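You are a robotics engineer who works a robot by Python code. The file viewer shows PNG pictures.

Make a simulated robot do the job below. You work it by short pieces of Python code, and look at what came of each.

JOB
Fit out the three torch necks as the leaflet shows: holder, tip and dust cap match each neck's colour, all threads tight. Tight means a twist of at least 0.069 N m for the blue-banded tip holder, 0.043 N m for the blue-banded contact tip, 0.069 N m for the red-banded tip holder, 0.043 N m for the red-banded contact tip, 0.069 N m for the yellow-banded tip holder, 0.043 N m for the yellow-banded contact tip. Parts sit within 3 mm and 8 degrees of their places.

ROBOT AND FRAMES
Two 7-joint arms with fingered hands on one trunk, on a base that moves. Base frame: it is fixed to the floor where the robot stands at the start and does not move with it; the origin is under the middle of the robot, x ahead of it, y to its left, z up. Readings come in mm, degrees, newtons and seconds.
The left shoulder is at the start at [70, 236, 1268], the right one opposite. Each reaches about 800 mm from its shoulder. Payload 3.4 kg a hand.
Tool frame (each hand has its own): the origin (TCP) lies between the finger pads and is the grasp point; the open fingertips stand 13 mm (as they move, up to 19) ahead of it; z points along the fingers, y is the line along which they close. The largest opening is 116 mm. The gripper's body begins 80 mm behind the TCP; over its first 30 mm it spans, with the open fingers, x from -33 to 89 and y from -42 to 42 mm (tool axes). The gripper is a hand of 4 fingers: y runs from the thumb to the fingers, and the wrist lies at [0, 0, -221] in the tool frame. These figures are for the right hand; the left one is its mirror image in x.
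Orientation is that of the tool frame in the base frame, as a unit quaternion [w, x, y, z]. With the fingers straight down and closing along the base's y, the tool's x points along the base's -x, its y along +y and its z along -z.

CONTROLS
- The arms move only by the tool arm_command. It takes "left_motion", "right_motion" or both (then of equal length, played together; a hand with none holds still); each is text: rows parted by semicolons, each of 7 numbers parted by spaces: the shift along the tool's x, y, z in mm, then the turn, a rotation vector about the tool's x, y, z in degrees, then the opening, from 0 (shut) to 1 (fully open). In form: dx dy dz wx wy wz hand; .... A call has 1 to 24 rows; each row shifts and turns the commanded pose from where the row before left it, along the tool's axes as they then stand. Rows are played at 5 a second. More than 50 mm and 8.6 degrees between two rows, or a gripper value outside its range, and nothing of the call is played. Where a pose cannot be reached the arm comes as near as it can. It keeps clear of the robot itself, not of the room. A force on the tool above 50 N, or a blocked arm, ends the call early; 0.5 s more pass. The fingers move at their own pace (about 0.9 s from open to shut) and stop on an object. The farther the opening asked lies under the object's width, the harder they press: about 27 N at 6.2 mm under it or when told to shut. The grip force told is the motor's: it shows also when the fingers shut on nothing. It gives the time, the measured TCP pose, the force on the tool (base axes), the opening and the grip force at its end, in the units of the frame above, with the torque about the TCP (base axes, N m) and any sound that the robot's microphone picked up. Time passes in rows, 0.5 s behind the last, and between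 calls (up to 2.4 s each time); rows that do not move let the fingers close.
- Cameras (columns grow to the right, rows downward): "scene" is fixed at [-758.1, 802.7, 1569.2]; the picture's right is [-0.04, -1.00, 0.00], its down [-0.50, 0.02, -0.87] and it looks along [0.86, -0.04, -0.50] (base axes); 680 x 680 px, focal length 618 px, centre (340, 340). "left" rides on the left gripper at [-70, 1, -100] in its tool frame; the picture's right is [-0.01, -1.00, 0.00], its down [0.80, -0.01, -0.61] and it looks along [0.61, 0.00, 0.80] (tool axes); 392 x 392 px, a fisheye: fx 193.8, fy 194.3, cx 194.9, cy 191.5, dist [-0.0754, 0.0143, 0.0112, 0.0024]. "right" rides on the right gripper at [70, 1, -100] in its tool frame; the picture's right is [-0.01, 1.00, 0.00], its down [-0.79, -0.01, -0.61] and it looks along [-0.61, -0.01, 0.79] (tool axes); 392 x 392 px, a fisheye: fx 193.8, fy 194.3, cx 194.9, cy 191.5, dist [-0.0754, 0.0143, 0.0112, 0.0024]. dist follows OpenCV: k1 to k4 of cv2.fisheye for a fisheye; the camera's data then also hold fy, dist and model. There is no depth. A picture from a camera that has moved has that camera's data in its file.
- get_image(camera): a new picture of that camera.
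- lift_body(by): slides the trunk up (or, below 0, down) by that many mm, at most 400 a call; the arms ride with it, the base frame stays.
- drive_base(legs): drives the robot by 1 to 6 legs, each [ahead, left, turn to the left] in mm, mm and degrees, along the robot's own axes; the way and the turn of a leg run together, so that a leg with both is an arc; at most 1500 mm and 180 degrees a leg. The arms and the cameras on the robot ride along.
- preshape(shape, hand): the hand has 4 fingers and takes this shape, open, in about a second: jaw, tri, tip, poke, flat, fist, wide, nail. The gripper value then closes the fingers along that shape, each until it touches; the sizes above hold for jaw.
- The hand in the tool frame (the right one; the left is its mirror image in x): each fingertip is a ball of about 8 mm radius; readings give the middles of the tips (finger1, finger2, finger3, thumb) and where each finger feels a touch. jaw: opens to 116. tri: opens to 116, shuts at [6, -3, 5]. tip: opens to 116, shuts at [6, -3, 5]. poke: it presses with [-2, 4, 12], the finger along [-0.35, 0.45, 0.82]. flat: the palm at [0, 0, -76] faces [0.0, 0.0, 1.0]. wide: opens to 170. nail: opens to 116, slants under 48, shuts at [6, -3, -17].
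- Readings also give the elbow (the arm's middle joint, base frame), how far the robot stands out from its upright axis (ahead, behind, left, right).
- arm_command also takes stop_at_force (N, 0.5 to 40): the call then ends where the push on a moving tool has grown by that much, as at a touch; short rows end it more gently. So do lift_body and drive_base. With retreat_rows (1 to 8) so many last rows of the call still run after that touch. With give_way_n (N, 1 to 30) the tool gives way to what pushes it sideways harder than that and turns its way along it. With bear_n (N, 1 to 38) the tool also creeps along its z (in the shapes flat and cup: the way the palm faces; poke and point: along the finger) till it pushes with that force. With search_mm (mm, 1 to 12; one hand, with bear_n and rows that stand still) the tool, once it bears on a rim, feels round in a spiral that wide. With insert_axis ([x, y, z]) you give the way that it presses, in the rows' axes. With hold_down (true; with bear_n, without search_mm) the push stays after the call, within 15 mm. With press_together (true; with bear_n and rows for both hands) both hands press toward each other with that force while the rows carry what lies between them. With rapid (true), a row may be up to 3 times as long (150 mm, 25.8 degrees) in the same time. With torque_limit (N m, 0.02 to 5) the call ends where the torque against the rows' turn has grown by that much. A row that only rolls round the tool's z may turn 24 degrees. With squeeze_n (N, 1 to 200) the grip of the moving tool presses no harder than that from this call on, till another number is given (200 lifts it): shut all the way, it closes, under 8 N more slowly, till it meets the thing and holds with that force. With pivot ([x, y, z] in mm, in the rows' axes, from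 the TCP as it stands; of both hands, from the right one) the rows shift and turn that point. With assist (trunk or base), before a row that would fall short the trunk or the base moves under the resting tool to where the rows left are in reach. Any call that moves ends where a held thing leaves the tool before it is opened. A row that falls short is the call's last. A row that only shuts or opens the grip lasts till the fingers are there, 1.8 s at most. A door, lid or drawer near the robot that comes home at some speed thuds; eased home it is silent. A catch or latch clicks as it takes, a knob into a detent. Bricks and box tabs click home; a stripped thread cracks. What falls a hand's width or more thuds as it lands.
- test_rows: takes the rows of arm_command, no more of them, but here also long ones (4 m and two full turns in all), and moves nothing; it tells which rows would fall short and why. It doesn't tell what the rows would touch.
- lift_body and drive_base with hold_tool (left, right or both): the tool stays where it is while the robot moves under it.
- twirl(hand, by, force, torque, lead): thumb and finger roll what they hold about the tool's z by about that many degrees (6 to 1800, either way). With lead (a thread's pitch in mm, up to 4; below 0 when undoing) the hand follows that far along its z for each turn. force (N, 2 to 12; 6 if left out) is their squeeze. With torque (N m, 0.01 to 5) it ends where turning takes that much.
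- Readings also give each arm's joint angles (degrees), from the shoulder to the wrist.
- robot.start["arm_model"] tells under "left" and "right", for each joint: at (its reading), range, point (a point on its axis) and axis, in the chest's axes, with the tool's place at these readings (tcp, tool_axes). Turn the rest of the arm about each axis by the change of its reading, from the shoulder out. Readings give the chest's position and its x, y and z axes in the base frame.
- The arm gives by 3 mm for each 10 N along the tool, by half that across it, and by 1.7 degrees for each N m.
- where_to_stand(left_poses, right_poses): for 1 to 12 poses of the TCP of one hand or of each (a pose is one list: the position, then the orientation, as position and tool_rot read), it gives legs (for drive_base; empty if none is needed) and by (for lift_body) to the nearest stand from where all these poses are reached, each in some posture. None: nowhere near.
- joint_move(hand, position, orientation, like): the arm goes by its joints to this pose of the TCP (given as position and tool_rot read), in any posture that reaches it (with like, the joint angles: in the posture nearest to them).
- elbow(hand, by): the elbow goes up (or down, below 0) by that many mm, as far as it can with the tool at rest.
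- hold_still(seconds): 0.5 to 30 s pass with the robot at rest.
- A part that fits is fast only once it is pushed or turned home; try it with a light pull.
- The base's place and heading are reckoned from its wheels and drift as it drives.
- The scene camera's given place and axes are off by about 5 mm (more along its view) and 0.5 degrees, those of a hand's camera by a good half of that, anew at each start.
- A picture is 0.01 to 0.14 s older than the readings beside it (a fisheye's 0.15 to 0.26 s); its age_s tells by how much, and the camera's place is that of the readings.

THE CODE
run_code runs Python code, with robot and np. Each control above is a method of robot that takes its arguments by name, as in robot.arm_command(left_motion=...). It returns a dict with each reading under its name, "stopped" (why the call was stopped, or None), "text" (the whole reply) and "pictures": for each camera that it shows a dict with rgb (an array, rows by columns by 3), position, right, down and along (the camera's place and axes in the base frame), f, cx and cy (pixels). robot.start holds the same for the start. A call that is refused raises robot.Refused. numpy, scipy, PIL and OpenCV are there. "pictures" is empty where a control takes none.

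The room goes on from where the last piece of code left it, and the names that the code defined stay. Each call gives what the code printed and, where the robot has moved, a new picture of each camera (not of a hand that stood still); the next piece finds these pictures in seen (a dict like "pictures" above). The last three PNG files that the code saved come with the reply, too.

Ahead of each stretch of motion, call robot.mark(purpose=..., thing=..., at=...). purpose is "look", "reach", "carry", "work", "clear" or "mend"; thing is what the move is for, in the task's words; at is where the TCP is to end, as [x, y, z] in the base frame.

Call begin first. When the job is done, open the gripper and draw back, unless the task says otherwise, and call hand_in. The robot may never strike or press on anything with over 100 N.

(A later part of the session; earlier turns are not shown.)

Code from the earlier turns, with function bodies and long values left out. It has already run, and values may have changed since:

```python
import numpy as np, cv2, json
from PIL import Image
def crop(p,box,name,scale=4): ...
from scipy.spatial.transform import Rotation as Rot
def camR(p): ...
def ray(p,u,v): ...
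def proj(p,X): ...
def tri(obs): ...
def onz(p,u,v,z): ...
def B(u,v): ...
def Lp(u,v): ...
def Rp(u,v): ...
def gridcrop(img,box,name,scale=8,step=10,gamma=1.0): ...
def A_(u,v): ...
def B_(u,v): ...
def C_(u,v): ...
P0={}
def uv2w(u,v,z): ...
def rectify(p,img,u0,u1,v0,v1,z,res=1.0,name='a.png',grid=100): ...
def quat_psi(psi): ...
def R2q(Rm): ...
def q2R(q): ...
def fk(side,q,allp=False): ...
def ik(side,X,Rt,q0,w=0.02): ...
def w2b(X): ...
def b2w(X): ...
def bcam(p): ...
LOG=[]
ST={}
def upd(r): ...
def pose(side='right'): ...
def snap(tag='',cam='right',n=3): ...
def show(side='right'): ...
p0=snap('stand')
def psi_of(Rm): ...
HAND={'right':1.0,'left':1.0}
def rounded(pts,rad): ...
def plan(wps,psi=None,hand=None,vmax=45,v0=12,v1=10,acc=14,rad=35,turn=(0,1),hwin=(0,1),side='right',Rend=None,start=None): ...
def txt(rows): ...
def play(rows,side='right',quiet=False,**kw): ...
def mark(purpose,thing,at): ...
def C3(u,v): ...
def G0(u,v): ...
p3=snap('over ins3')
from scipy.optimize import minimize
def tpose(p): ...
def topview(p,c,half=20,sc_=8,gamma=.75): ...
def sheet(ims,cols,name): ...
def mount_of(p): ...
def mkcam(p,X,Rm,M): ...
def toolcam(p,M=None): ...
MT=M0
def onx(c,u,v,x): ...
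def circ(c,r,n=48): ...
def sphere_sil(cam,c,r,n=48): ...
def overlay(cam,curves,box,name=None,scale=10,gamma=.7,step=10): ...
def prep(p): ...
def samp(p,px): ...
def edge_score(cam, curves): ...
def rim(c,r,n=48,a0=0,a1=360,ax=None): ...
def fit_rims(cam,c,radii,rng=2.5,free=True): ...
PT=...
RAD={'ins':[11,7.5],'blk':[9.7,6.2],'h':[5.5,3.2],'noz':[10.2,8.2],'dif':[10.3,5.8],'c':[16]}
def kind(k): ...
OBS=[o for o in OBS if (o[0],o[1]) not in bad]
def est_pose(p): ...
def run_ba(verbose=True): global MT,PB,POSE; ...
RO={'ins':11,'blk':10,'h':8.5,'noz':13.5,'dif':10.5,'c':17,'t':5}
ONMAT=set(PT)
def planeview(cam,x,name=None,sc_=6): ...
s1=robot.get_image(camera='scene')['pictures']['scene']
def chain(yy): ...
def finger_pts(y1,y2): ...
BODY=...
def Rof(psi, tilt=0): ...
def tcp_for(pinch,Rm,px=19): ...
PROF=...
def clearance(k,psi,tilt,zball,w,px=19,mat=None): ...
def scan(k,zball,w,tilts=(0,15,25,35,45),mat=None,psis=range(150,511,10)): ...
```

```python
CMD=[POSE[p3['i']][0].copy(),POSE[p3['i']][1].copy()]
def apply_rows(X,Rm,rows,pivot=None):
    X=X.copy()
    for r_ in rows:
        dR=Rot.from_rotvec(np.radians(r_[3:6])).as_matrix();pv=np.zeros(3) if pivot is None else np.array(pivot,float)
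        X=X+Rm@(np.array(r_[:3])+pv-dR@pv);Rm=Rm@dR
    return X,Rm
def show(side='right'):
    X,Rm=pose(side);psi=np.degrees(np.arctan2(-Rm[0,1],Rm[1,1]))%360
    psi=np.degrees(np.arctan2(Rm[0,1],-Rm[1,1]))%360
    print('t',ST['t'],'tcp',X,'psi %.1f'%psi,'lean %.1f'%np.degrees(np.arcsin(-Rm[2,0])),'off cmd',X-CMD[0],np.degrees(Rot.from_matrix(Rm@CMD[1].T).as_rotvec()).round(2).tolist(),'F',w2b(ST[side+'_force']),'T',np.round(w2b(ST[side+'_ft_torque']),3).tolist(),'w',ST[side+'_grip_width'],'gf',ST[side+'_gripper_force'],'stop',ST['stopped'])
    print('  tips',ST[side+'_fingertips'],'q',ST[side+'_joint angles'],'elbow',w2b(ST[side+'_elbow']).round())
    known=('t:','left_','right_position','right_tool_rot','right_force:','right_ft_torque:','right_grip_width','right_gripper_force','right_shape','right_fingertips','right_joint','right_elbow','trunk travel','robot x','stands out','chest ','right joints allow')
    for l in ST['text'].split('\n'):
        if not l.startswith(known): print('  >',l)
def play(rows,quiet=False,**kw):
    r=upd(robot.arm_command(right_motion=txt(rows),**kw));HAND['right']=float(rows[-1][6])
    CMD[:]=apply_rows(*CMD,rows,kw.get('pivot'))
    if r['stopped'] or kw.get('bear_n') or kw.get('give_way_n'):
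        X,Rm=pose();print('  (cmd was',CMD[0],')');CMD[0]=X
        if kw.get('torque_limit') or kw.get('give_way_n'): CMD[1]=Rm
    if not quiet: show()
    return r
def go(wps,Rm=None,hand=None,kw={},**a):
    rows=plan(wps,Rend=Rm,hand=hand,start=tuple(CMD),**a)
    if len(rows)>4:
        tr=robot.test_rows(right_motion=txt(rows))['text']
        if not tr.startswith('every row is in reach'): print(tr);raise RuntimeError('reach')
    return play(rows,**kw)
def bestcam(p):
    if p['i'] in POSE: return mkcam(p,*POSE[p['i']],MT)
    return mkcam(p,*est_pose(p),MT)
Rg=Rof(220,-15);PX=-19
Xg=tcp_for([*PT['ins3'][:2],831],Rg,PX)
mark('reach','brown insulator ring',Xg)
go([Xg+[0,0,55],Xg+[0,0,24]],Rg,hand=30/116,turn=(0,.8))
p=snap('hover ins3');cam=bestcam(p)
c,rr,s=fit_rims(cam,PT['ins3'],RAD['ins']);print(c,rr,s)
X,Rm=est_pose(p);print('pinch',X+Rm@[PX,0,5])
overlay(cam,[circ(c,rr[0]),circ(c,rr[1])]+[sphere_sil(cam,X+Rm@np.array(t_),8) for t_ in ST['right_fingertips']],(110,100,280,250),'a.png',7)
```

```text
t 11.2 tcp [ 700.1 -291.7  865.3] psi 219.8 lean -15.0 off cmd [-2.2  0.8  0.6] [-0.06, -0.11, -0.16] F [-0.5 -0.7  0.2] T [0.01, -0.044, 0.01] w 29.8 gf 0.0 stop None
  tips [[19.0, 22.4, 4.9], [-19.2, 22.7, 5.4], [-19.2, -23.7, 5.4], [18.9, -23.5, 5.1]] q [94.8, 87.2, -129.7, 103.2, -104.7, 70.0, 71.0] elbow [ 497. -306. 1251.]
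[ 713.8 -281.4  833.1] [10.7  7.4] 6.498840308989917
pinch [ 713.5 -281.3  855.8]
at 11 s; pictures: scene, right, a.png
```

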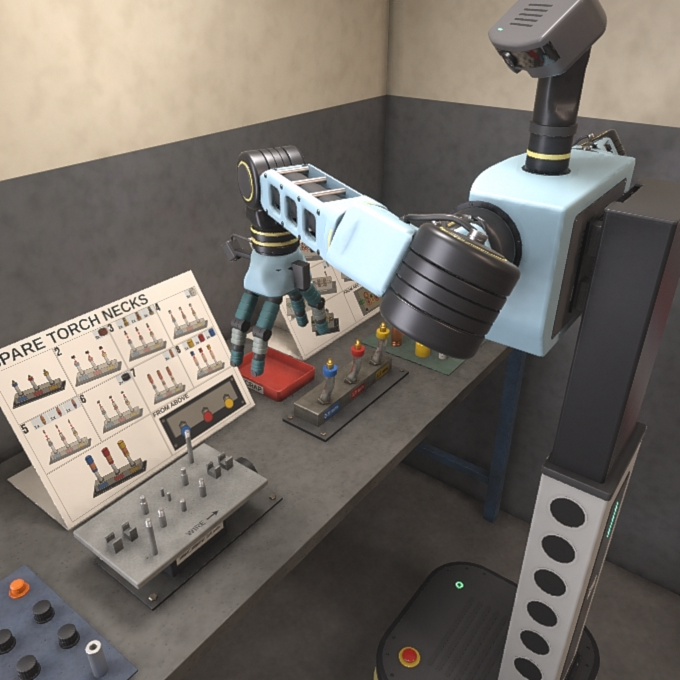

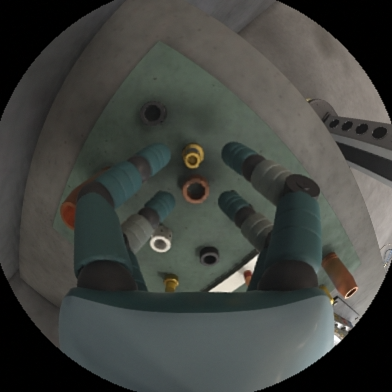

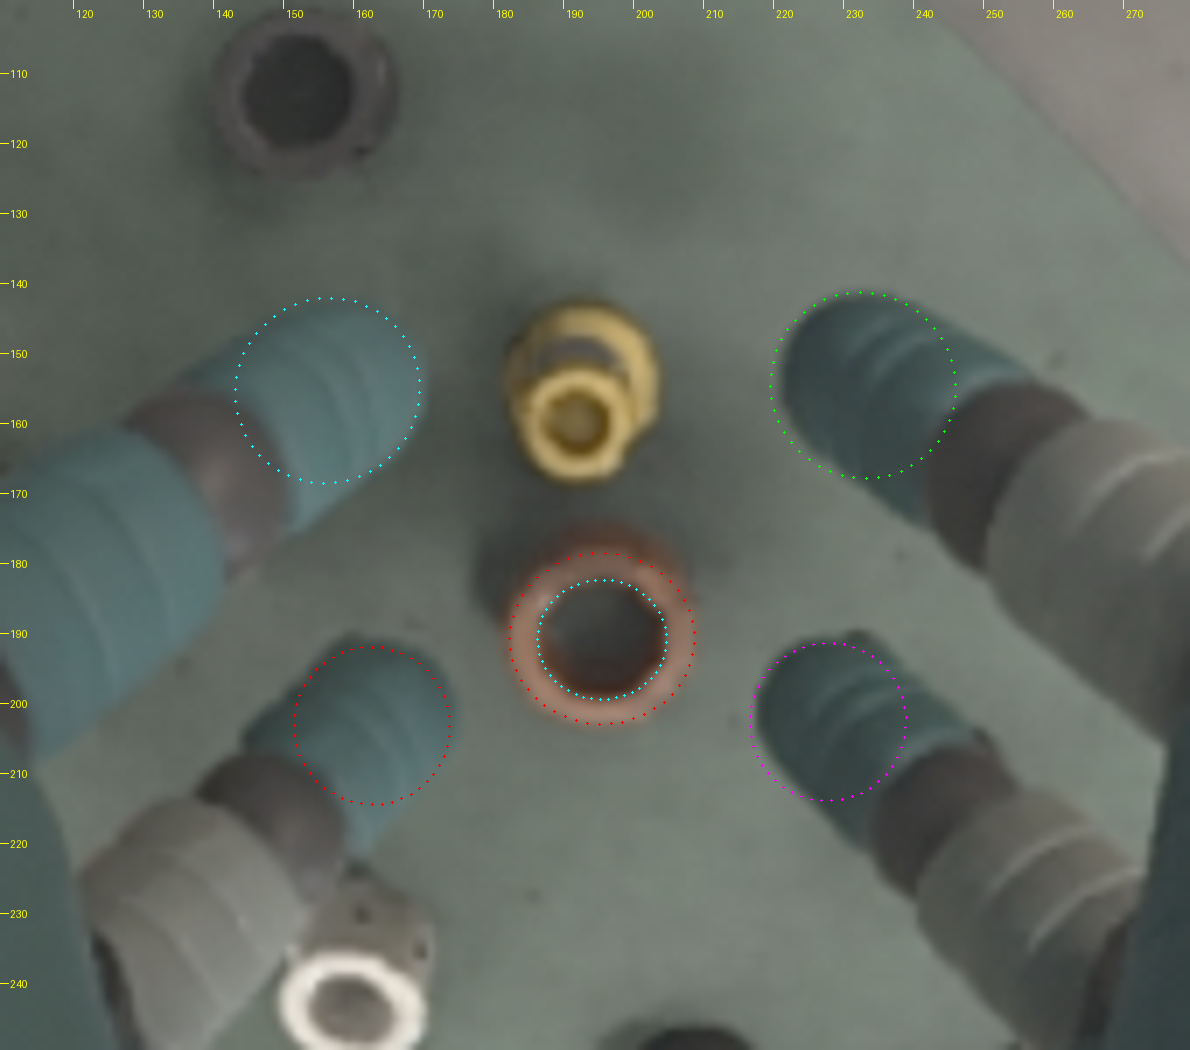

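```python
def addobs(p,ks,rng=2.5,verbose=True):
    cam=bestcam(p)
    for k in ks:
        c,rr,s=fit_rims(cam,PT[k],RAD[kind(k)],rng=rng);OBS.append((p['i'],k,proj(cam,c)))
        if verbose: print(k,c,c-PT[k],rr.round(2).tolist(),'%.1f'%s)
addobs(p,['ins3','hB','blk3','dif1','blk1']);run_ba();PT.update({k:v.tolist() for k,v in PB.items()})
X,Rm=POSE[p['i']];pin=X+Rm@[PX,0,5];d=np.array([*PT['ins3'][:2],PT['ins3'][2]-2.2])-pin;print('move',d)
go([CMD[0]+d],v0=10,v1=4,acc=4,kw=dict(stop_at_force=4))
p=snap('at ins3');cam=bestcam(p)
c,rr,s=fit_rims(cam,PT['ins3'],RAD['ins']);print(c,rr,s)
X,Rm=est_pose(p);print('pinch',X+Rm@[PX,0,5])
overlay(cam,[circ(c,rr[0]),circ(c,rr[1])]+[sphere_sil(cam,X+Rm@np.array(t_),8) for t_ in ST['right_fingertips']],(130,130,260,240),'a.png',8)
```

```text
ins3 [ 713.8 -281.4  833.1] [-1.6  0.1  0. ] [10.67, 7.44] 6.5
hB [ 679.2 -252.1  849.9] [ 6.9 -0.2  0. ] [0.0, 0.0] 5.4
blk3 [ 685.3 -347.2  832.1] [-2.  -1.1  0. ] [9.88, 6.33] 4.2
dif1 [ 772.4 -275.6  840.5] [-0.8 -0.9  0. ] [9.53, 5.86] 10.4
blk1 [ 763.3 -222.8  832.1] [-0.5  1.2  0. ] [10.15, 6.22] 6.5
mount d [0.35, -1.57, -0.08, -0.27, 0.02, 0.23] pos [ 70.4   0.1 -97.5] rms px 1.11
0 stand [0.07, 0.14, -0.06, -0.04, -0.01, -0.03]
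3 way in 1 [-0.39, -0.14, -0.48, -0.05, 0.02, 0.04]
4 over ins3 [0.06, 0.06, 0.57, -0.02, -0.0, 0.08]
5 hover ins3 [0.25, -0.07, -0.0, 0.06, -0.02, -0.06]
{'blk1': [763.3, -223.6, 832.7], 'blk2': [706.8, -231.2, 832.7], 'blk3': [685.8, -346.9, 832.7], 'cB': [735.7, -65.2, 855.8], 'cR': [809.4, -66.5, 855.8], 'cY': [728.8, -0.6, 855.8], 'dif1': [773.7, -275.1, 839.2], 'dif2': [731.6, -120.9, 839.2], 'dif3': [683.5, -15.6, 839.2], 'hB': [673.2, -251.8, 850.1], 'hR': [847.9, -332.3, 850.1], 'hY': [822.6, -230.2, 850.1], 'ins1': [826.7, -290.5, 832.0], 'ins2': [811.0, -352.4, 832.0], 'ins3': [714.9, -281.2, 832.0], 'noz1': [760.1, -345.9, 890.2]}
move [  1.2   0.2 -26. ]
  (cmd was [ 703.5 -292.3  838.8] )
t 13.1 tcp [ 701.8 -292.8  844.1] psi 219.8 lean -15.0 off cmd [0. 0. 0.] [-0.06, -0.11, -0.16] F [-0.3  0.8  0.9] T [-0.018, 0.037, 0.02] w 29.8 gf 0.1 stop stopped in row 4 (right hand): the force on the tool changed by as much as was asked; the commanded pose now lies on the row's line, as far along as the tool got
  tips [[19.0, 22.4, 4.9], [-19.2, 22.7, 5.4], [-19.2, -23.7, 5.4], [18.9, -23.5, 5.1]] q [87.3, 84.3, -125.8, 100.2, -104.4, 66.2, 71.8] elbow [ 511. -304. 1247.]
  > stopped in row 4 (right hand): the force on the tool changed by as much as was asked; the commanded pose now lies on the row's line, as far along as the tool got
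[ 715.7 -281.1  832. ] [10.7  7.6] 5.652238817488399
pinch [ 715.2 -280.9  834.5]
at 13 s; pictures: scene, right, a.png
```

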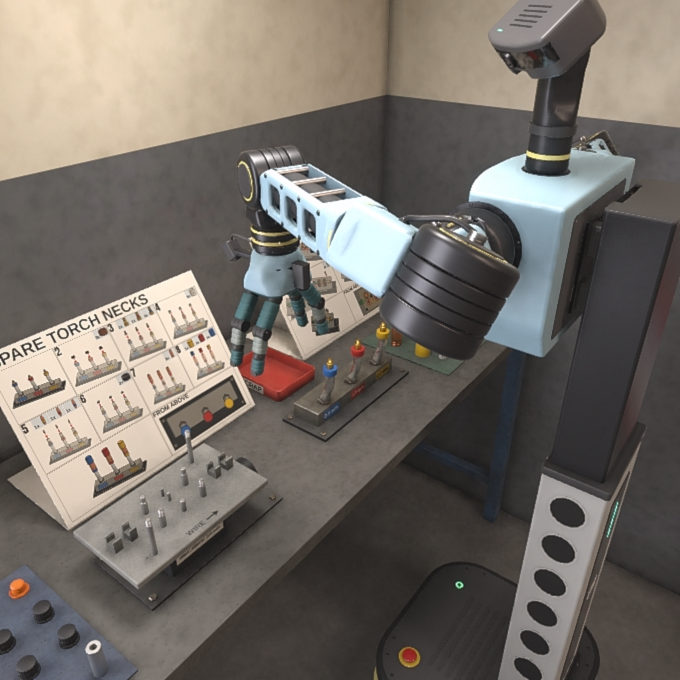

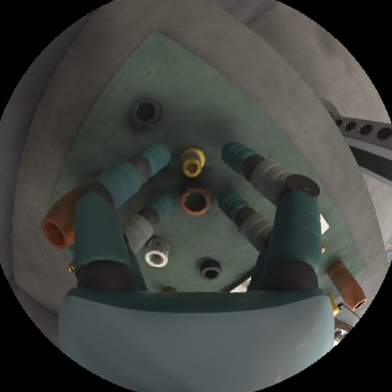

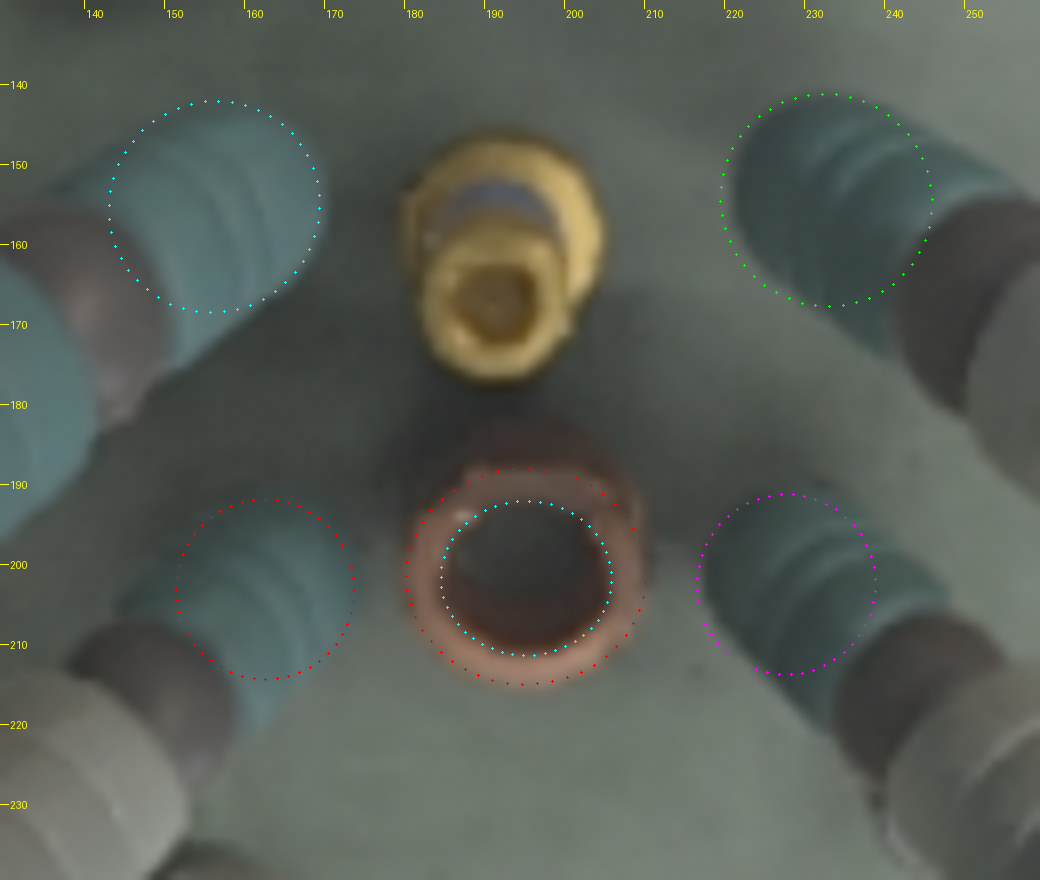

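```python
OBS=[o for o in OBS if not(o[0]==5 and o[1]=='hB')]
def fit_rims(cam,c,radii,rng=2.5,free=True):
    prep(cam);c=np.array(c,float)
    def f(x): return -edge_score(cam,[rim(c+[x[0],x[1],0],r+(x[2+i] if free else 0)) for i,r in enumerate(radii)])+(sum(max(abs(y)-.5,0)**2 for y in x[2:])*10 if free else 0)
    g=np.arange(-rng,rng+.01,.5);z=[0]*len(radii) if free else []
    best=min(([a,b]+z for a in g for b in g),key=f)
    n=len(best);r=minimize(f,best,method='Nelder-Mead',options=dict(xatol=.01,fatol=1e-4,initial_simplex=np.vstack([best,np.array(best)+np.eye(n)*.3])))
    return c+[r.x[0],r.x[1],0],np.array(radii)+(r.x[2:] if free else 0),-r.fun
RAD.update(ins=[10.7,7.5],h=[5.3,3.0],dif=[9.7,5.7],blk=[9.8,6.3])
run_ba(False);PT.update({k:v.tolist() for k,v in PB.items()})
addobs(LOG[5],['hB'],1.5);addobs(p,['ins3','hB','blk3','dif1','blk1','noz1'],2);run_ba();PT.update({k:v.tolist() for k,v in PB.items()})
X,Rm=POSE[p['i']];print('pinch',X+Rm@[PX,0,5])
cam=bestcam(p)
cv=[]
for z in(821,823,825): cv.append(np.vstack([circ([*PT[k][:2],z],r_,90) for k,r_ in(('noz1',13),('blk1',9.8),('ins3',10.7),('dif1',8.5))]))
overlay(cam,cv,(140,175,240,290),'a.png',10,.55)
cam3=bestcam(p3)
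overlay(cam3,[np.vstack([circ([*PT[k][:2],z],r_,90) for k,r_ in(('noz1',13),('blk1',9.8),('blk2',9.8),('ins1',10.7),('cR',16.5))]) for z in(821,823,825)],(90,130,240,280),'b.png',8,.55)
```

```text
hB [ 662.1 -252.6  851.1] [-9.6 -0.4  0. ] [5.6, 3.52] 3.6
ins3 [ 714.8 -281.8  834.3] [0.3 0.  0. ] [10.46, 7.46] 5.7
hB [ 675.1 -253.   851.1] [ 3.4 -0.8  0. ] [4.82, 3.49] 3.0
blk3 [ 686.2 -346.8  833.6] [-0.1 -0.4  0. ] [10.0, 6.28] 4.3
dif1 [ 773.3 -275.7  840.6] [0.5 0.  0. ] [9.48, 5.84] 10.3
blk1 [ 763.  -224.1  833.6] [0.3 0.4 0. ] [9.3, 6.02] 6.6
noz1 [ 761.1 -346.7  890.3] [ 0.9 -0.6  0. ] [10.63, 8.0] 4.6
mount d [-0.09, -1.2, -0.34, -0.06, -0.11, 0.13] pos [ 69.9   0.5 -97.8] rms px 1.57
0 stand [0.25, 0.02, 0.04, 0.0, -0.05, -0.07]
3 way in 1 [-0.91, -0.23, -0.14, -0.05, 0.05, 0.06]
4 over ins3 [-0.27, -0.11, 1.14, -0.01, -0.01, 0.03]
5 hover ins3 [1.71, 0.31, -0.96, -0.04, 0.04, 0.05]
6 at ins3 [-0.24, 0.02, 0.01, 0.06, -0.02, -0.06]
{'blk1': [762.6, -224.6, 834.0], 'blk2': [706.2, -232.0, 834.0], 'blk3': [686.3, -346.5, 834.0], 'cB': [735.0, -66.4, 856.5], 'cR': [808.5, -67.6, 856.5], 'cY': [728.1, -2.1, 856.5], 'dif1': [772.7, -275.8, 841.0], 'dif2': [730.7, -122.1, 841.0], 'dif3': [682.5, -16.5, 841.0], 'hB': [671.8, -252.4, 851.6], 'hR': [847.1, -332.6, 851.6], 'hY': [821.4, -231.0, 851.6], 'ins1': [825.2, -290.9, 834.8], 'ins2': [809.7, -352.7, 834.8], 'ins3': [714.5, -281.9, 834.8], 'noz1': [759.8, -346.2, 891.2]}
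pinch [ 714.9 -280.9  834.5]
at 13 s; pictures: a.png, b.png
```

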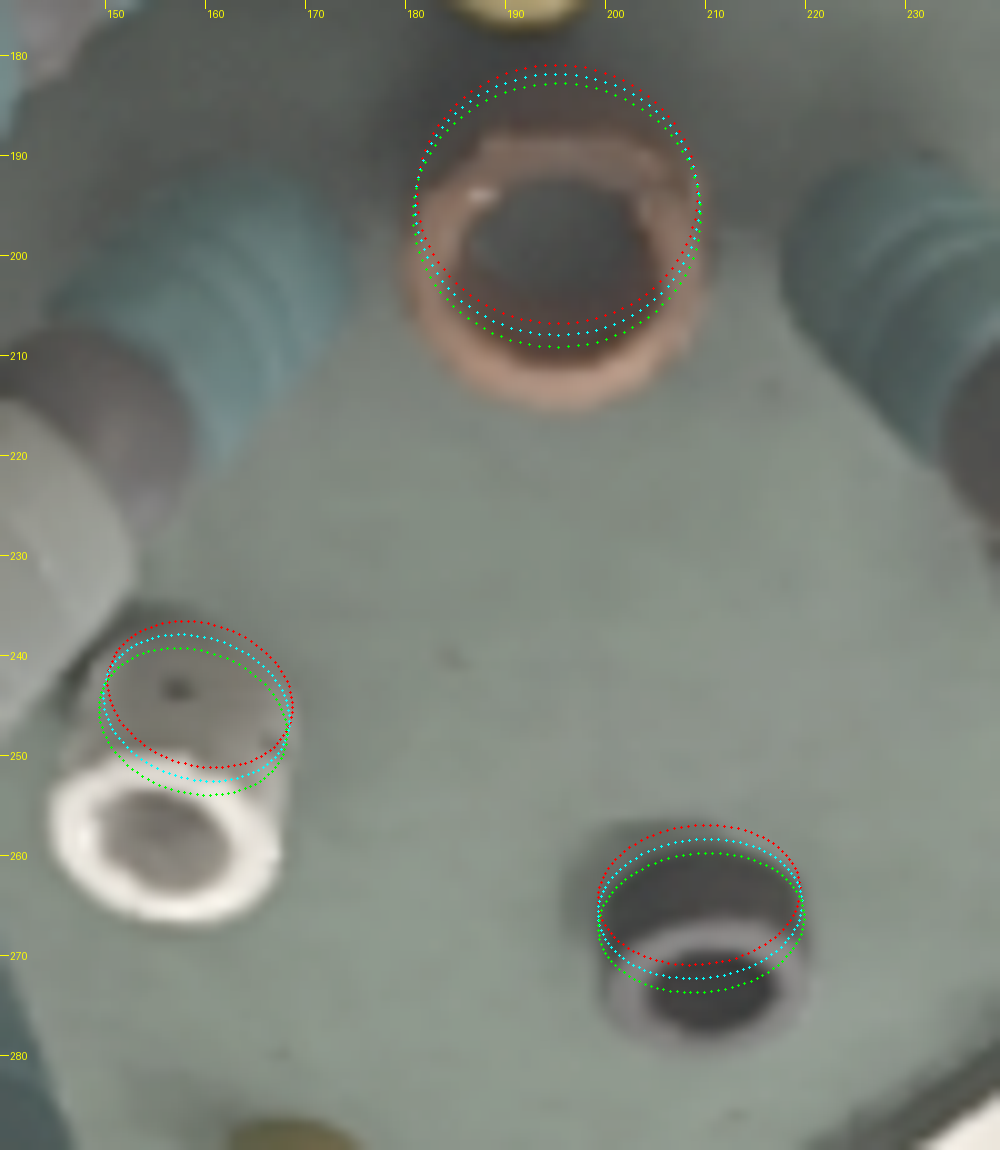

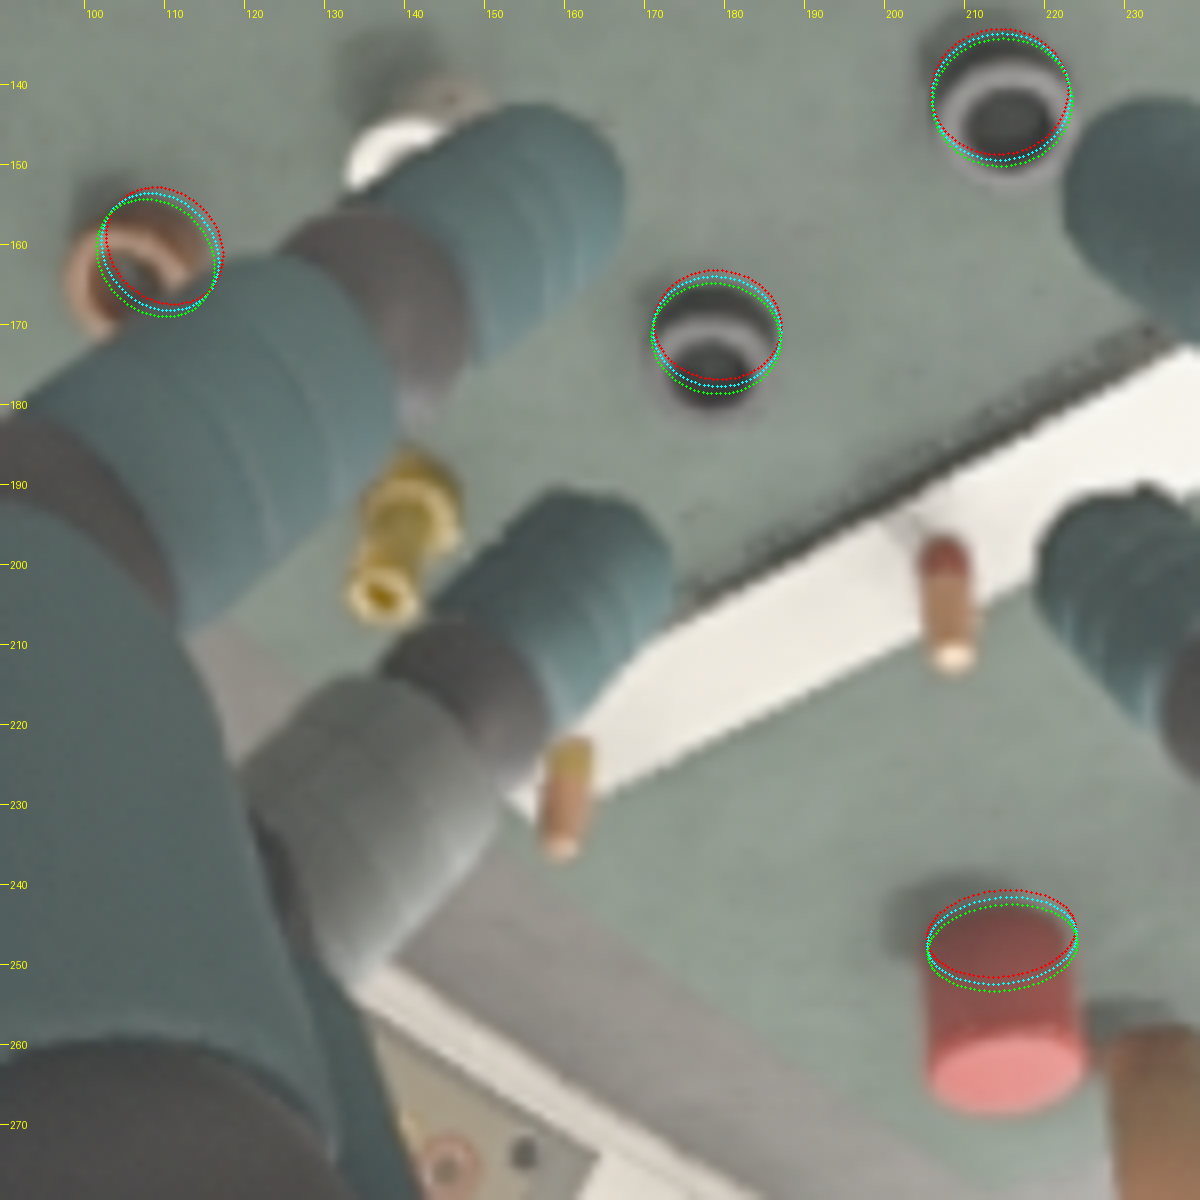

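```python
OBS=[o for o in OBS if not(o[0] in(5,6) and o[1]=='hB')]
run_ba();PT.update({k:v.tolist() for k,v in PB.items()})
X,Rm=POSE[6];print('pinch',X+Rm@[PX,0,5])
ims=[]
for i in(4,5,6):
    cam=bestcam(LOG[i]);print(proj(cam,PT['hB']),cam['position'])
    ims.append(topview(cam,PT['hB']))
sheet(ims,3,'a.png')
```

```text
mount d [-0.17, -1.19, -0.4, -0.01, -0.12, 0.13] pos [ 69.8   0.5 -97.8] rms px 0.08
0 stand [0.28, -0.01, 0.08, 0.02, -0.05, -0.08]
3 way in 1 [-1.02, -0.23, -0.12, -0.05, 0.06, 0.06]
4 over ins3 [-0.39, -0.05, 1.05, -0.01, -0.01, 0.01]
5 hover ins3 [1.22, 0.17, -0.51, 0.0, 0.01, 0.01]
6 at ins3 [0.04, 0.12, -0.29, 0.0, 0.01, 0.0]
{'blk1': [762.4, -224.8, 834.1], 'blk2': [706.0, -232.2, 834.1], 'blk3': [686.2, -346.5, 834.1], 'cB': [734.8, -66.5, 856.5], 'cR': [808.3, -67.8, 856.5], 'cY': [727.9, -2.3, 856.5], 'dif1': [772.5, -275.9, 841.2], 'dif2': [730.5, -122.2, 841.2], 'dif3': [682.3, -16.7, 841.2], 'hB': [671.5, -252.4, 851.7], 'hR': [846.8, -332.5, 851.7], 'hY': [821.1, -231.0, 851.7], 'ins1': [824.8, -291.0, 835.2], 'ins2': [809.4, -352.6, 835.2], 'ins3': [714.3, -282.0, 835.2], 'noz1': [759.8, -346.1, 891.0]}
pinch [ 715.2 -280.8  834.2]
[236.3 118.5] [ 675.8 -312.7 1024.7]
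[264.2 181.6] [ 668.6 -318.6  977.5]
[274.8 192. ] [ 669.3 -318.3  956.4]
at 13 s; pictures: a.png
```

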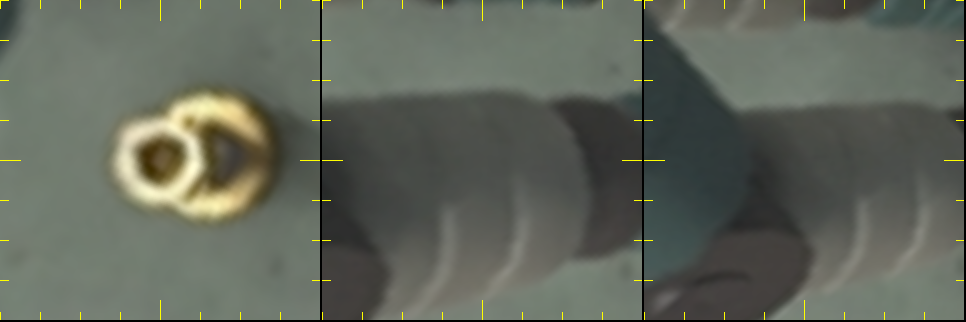

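```python
c5=bestcam(LOG[5]);c6=bestcam(LOG[6]);c4=bestcam(LOG[4])
a=onz(c5,192,160,851.7);b=onz(c6,191.4,167,851.7);print(a,b)
print(fit_rims(c5,a,RAD['h']),fit_rims(c6,b,RAD['h']))
ims=[rectify(cc,(255*(cc['rgb']/255.)**.7).astype(np.uint8),630,880,-400,-150,826,.5,None,50) for cc in (c4,c5,c6)]
sheet(ims,3,'a.png')
l1=snap('left now','left');crop(l1,(0,0,392,392),'b.png',3)
crop(p,(0,0,392,392),'c.png',3)
```

```text
[ 693.1 -302.1  851.7] [ 692.9 -302.3  851.7]
(array([ 693.1, -302.1,  851.7]), array([5.2, 3.3]), np.float64(8.657710091371003)) (array([ 693. , -301.9,  851.7]), array([5.3, 3.1]), np.float64(7.066316940400455))
at 13 s; pictures: a.png, b.png, c.png
```

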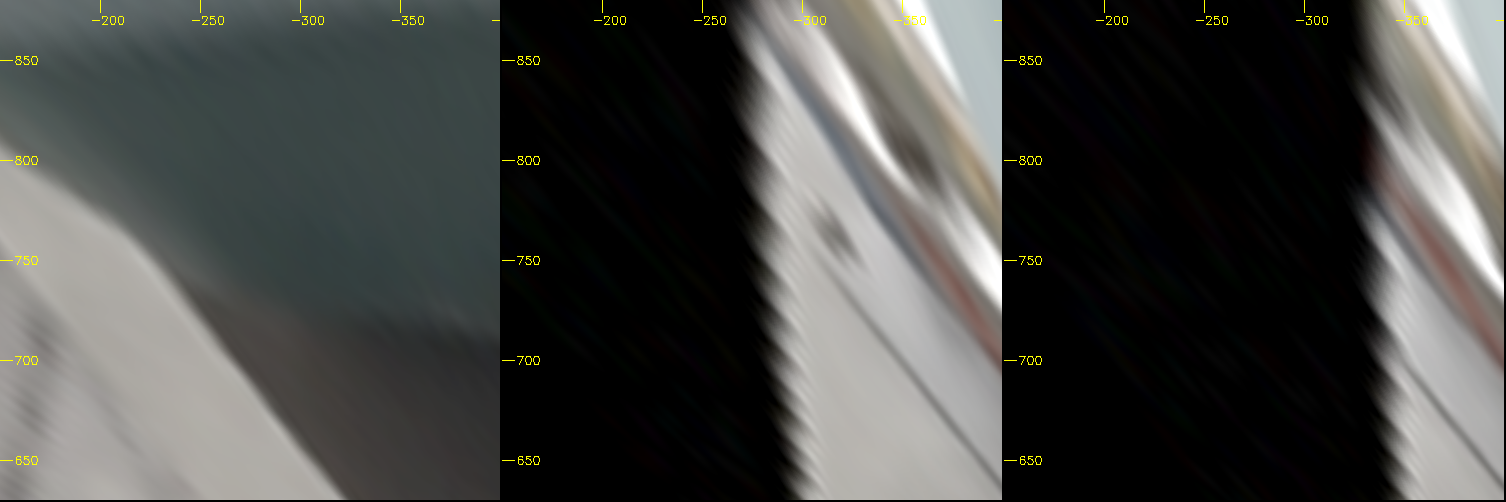

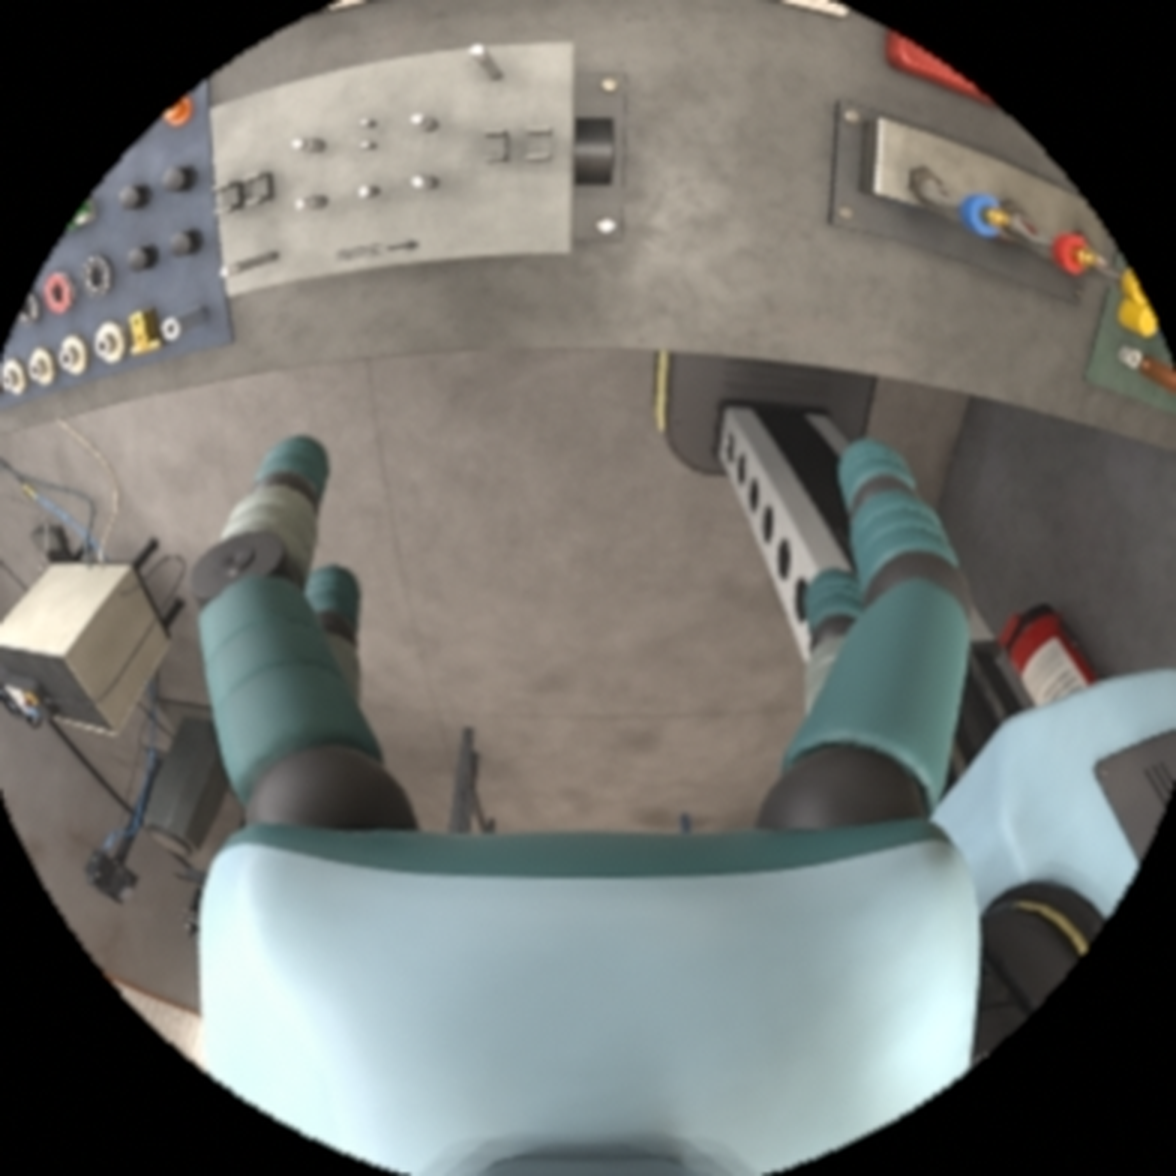

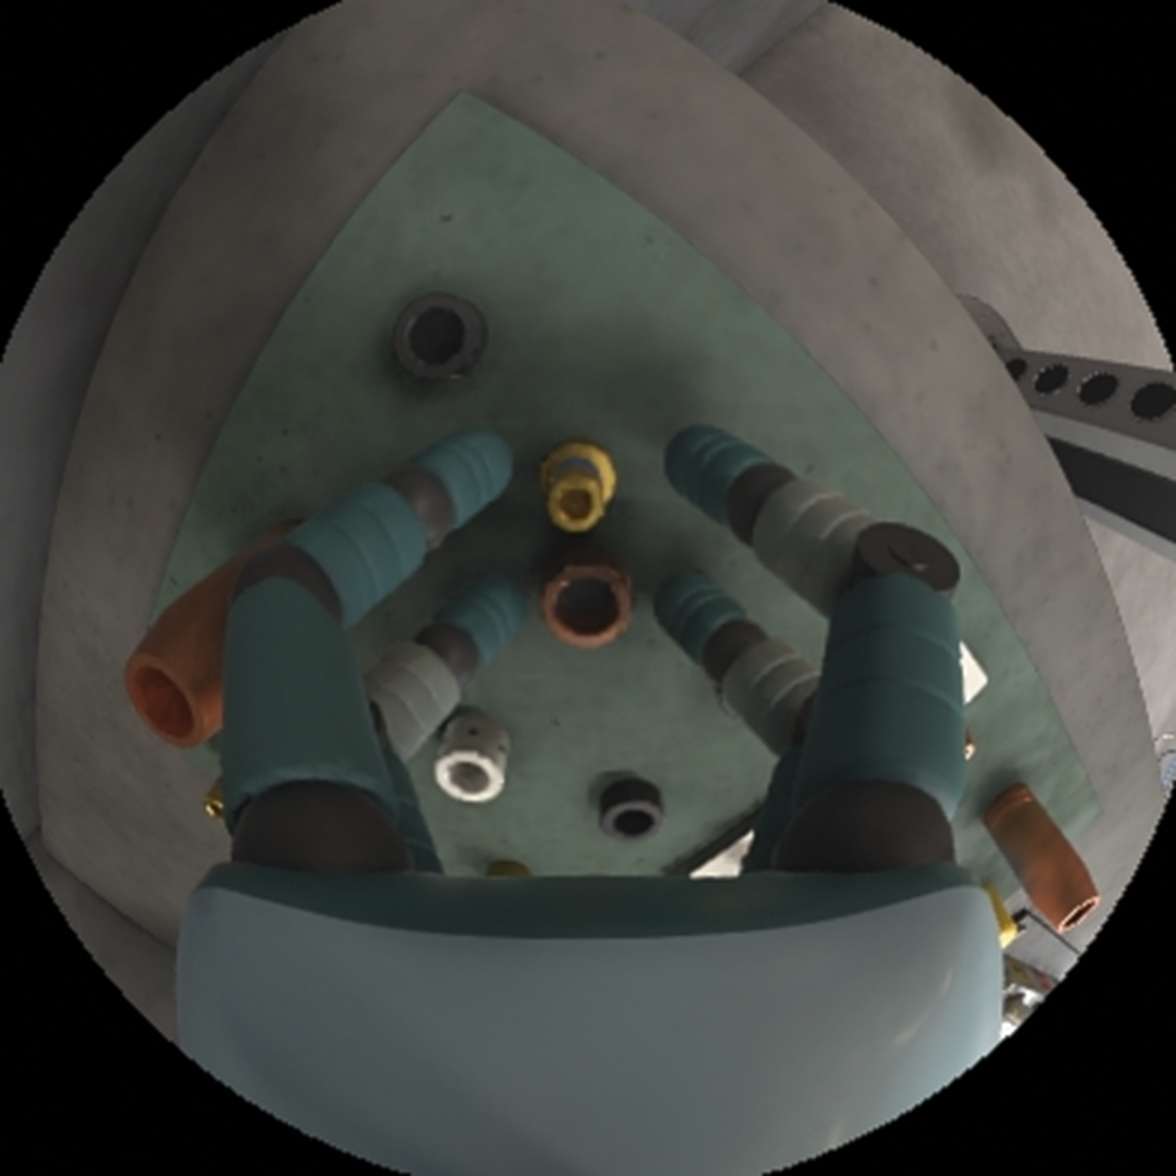

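```python
PT['hB']=[693.0,-302.0,851.7]
OBS=[(i,'hB_old' if k=='hB' else k,px) for i,k,px in OBS];PT['hB_old']=PB['hB'].tolist();P0['hB_old']=P0['hB']
def wrow(d,hand=None): return np.r_[CMD[1].T@np.array(d,float),0,0,0,HAND['right'] if hand is None else hand]
rows=[wrow([-.9,-1.1,-.5],26/116),wrow([0,0,0],22/116),wrow([0,0,0],18.5/116),wrow([0,0,0],17/116),wrow([0,0,0],17/116)]
play(rows,squeeze_n=10)
p=snap('grip ins3');cam=bestcam(p)
c,rr,s=fit_rims(cam,PT['ins3'],RAD['ins']);print(c,rr,s)
X,Rm=est_pose(p);print('pinch',X+Rm@[PX,0,5])
overlay(cam,[circ(c,rr[0]),circ(c,rr[1])]+[sphere_sil(cam,X+Rm@np.array(t_),8) for t_ in ST['right_fingertips']],(130,130,260,240),'a.png',8)
```

```text
(cmd was [ 700.9 -293.9  843.6] )
t 15.1 tcp [ 701.6 -292.3  842.7] psi 219.9 lean -14.8 off cmd [0. 0. 0.] [-0.07, -0.34, -0.06] F [-0.4  0.6  1.6] T [0.023, -0.059, 0.01] w 18.4 gf 0.1 stop stopped in row 5 (right hand): the held thing left the tool; the commanded pose is now the measured one
  tips [[19.3, 16.2, 5.0], [-19.0, 17.1, 5.9], [-19.4, -17.9, 4.9], [18.9, -17.0, 3.6]] q [87.2, 84.4, -125.8, 100.2, -104.4, 66.1, 71.7] elbow [ 509. -300. 1250.]
  > right_mean force: [-0.02, -0.09, 0.17]
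  > right_touch: [-, [-19.8, 14.5, 8.6], [-19.7, -14.1, 9.4], -]
  > stopped in row 5 (right hand): the held thing left the tool; the commanded pose is now the measured one
[ 713.5 -282.2  835.2] [10.3  7.4] 5.5696657380051775
pinch [ 715.1 -281.3  833.6]
at 15 s; pictures: scene, right, a.png
```

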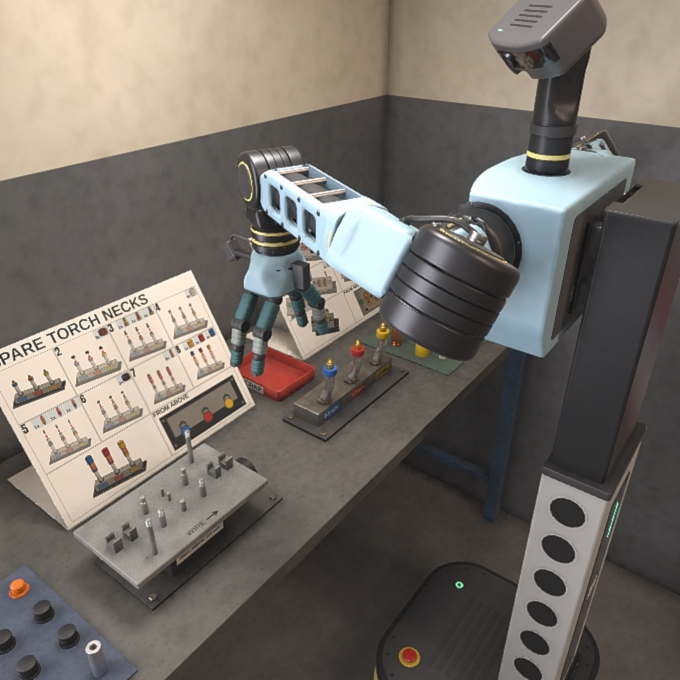

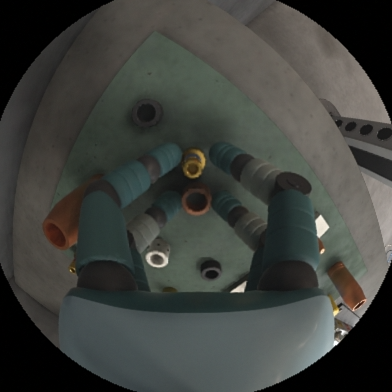

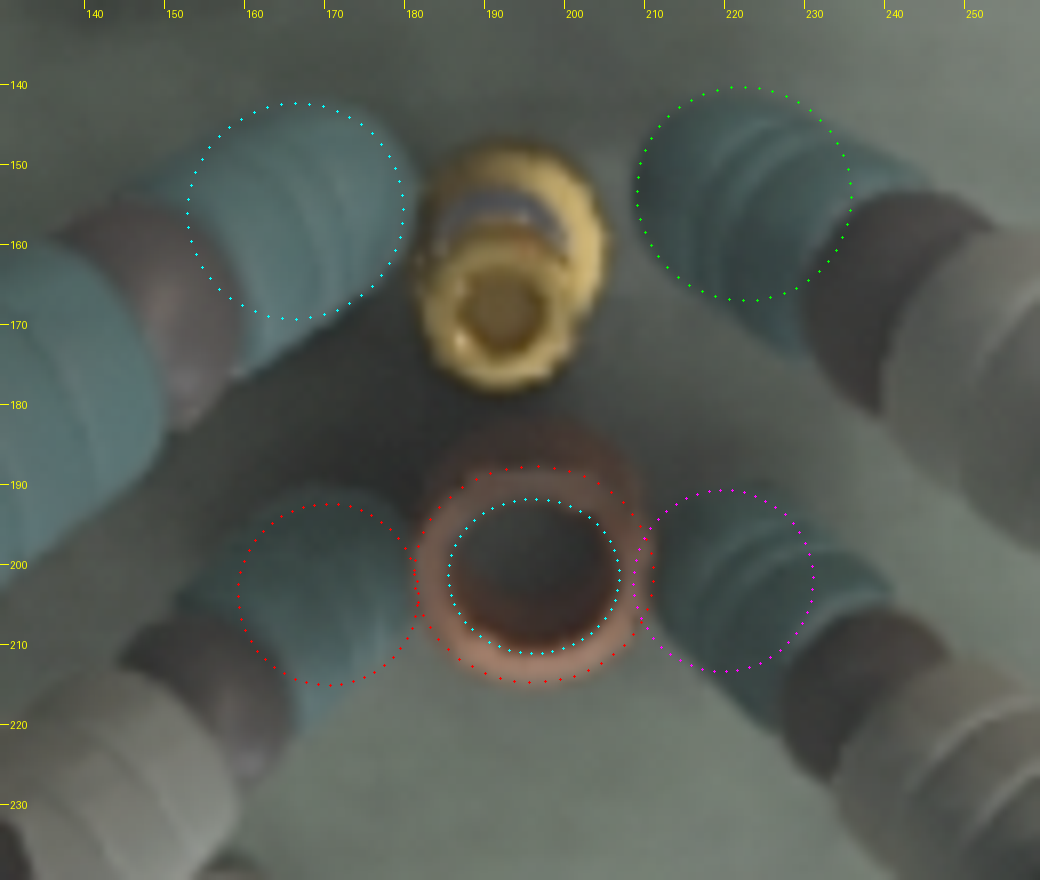

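```python
rows=[wrow([0,0,0],13.3/116),wrow([0,0,0],13.3/116)]
play(rows,squeeze_n=10)
p=snap('grip ins3');cam=bestcam(p)
c,rr,s=fit_rims(cam,PT['ins3'],RAD['ins']);print(c,rr,s)
X,Rm=est_pose(p);print('pinch',X+Rm@[PX,0,5])
overlay(cam,[circ(c,rr[0]),circ(c,rr[1])]+[sphere_sil(cam,X+Rm@np.array(t_),8) for t_ in ST['right_fingertips']],(130,130,260,240),'a.png',8)
```

```text
t 16.4 tcp [ 701.8 -292.8  842.4] psi 219.8 lean -15.0 off cmd [ 0.2 -0.4 -0.3] [-0.06, -0.11, -0.16] F [ 1.1 -0.9  1.9] T [-0.063, -0.065, -0.05] w 15.1 gf 9.6 stop None
  tips [[19.5, 3.9, 0.6], [-18.7, 15.9, 3.2], [-19.4, -16.1, 4.8], [18.6, -9.2, 0.3]] q [87.2, 84.4, -125.8, 100.2, -104.5, 66.0, 71.8] elbow [ 506. -304. 1247.]
  > right_mean force: [0.48, 0.19, 2.2]
  > right_touch: [-, [-16.8, 10.1, 5.4], [-18.3, -11.9, 6.2], -]
[ 713.2 -283.2  835.2] [10.3  7.4] 5.117905154331457
pinch [ 715.3 -281.7  833.3]
at 16 s; pictures: scene, right, a.png
```

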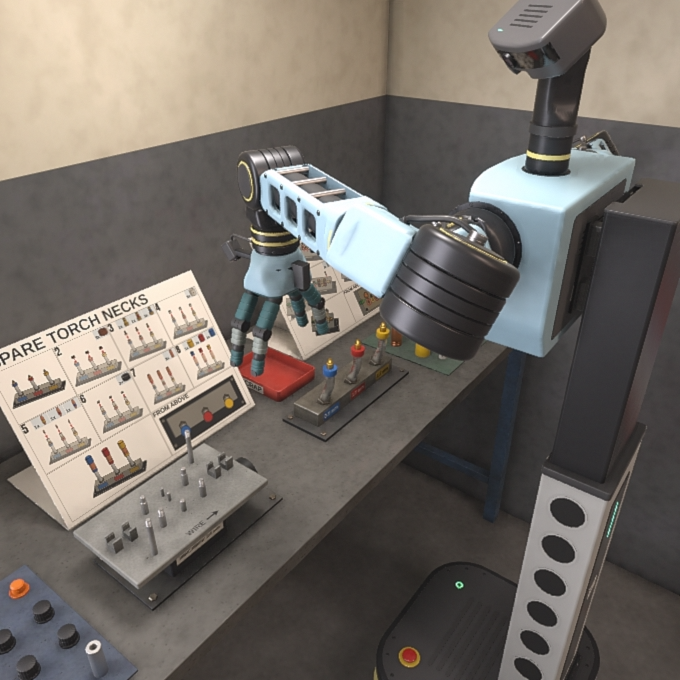

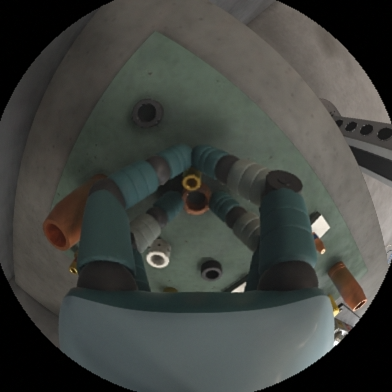

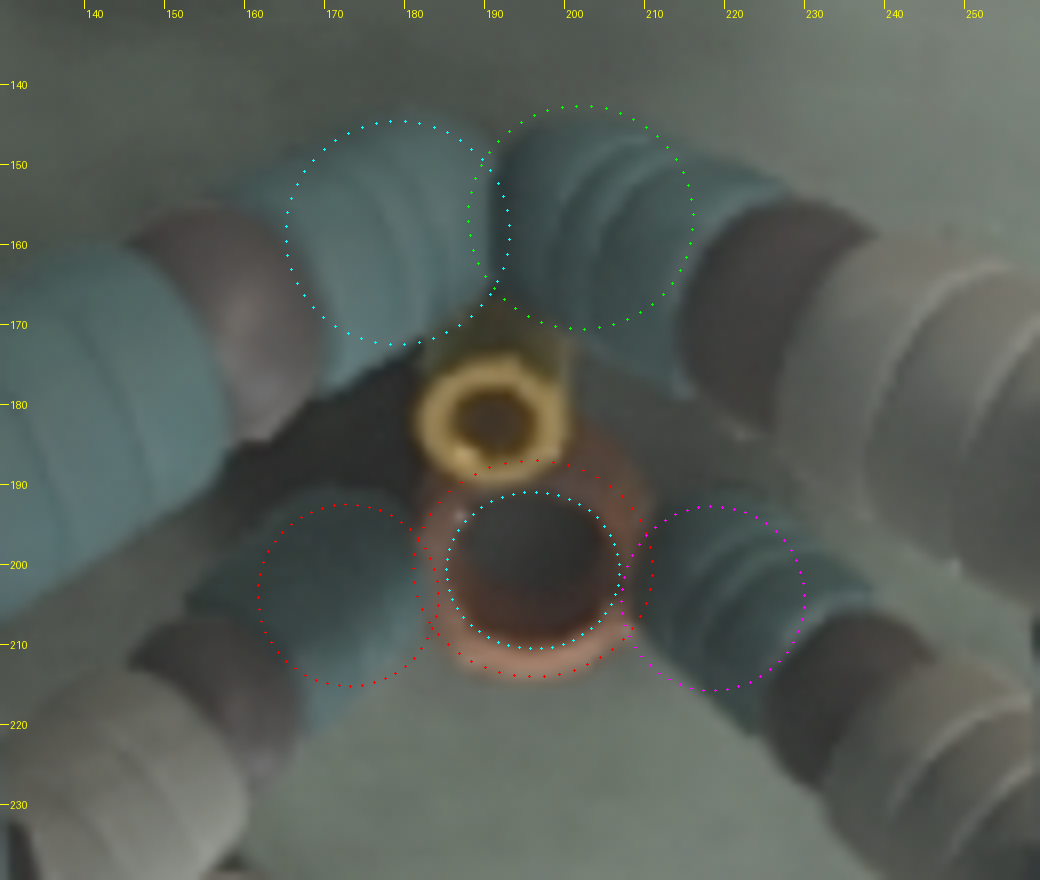

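```python
mark('carry','brown insulator ring',[742,147,960])
ex=quat_psi(220)[:,0]
rows=[wrow(ex*1.5+[0,0,2]),wrow(ex*1.5+[0,0,2.5]),wrow(ex*1.5+[0,0,3]),wrow(ex*1+[0,0,4]),wrow([0,0,6]),wrow([0,0,10]),wrow([0,0,14]),wrow([0,0,12])]
play(rows)
p=snap('lift ins3');crop(p,(60,60,330,300),'a.png',4)
```

```text
(cmd was [ 697.3 -295.9  896.2] )
t 17.1 tcp [ 700.  -292.4  843.7] psi 220.0 lean -15.0 off cmd [0. 0. 0.] [-0.05, -0.1, 0.0] F [-1.8 -0.8  3.3] T [0.059, 0.023, 0.04] w 13.2 gf 0.1 stop stopped in row 2 (right hand): the held thing left the tool; the commanded pose is now the measured one
  tips [[19.0, 13.8, 4.8], [-18.8, 17.2, 5.0], [-19.2, -17.1, 5.2], [19.0, -13.7, 5.3]] q [87.2, 84.4, -125.7, 100.1, -104.3, 66.2, 71.5] elbow [ 507. -306. 1248.]
  > right_touch: [-, [-20.3, 15.9, 11.6], [-19.4, -13.4, 8.7], -]
  > stopped in row 2 (right hand): the held thing left the tool; the commanded pose is now the measured one
at 17 s; pictures: scene, a.png
```

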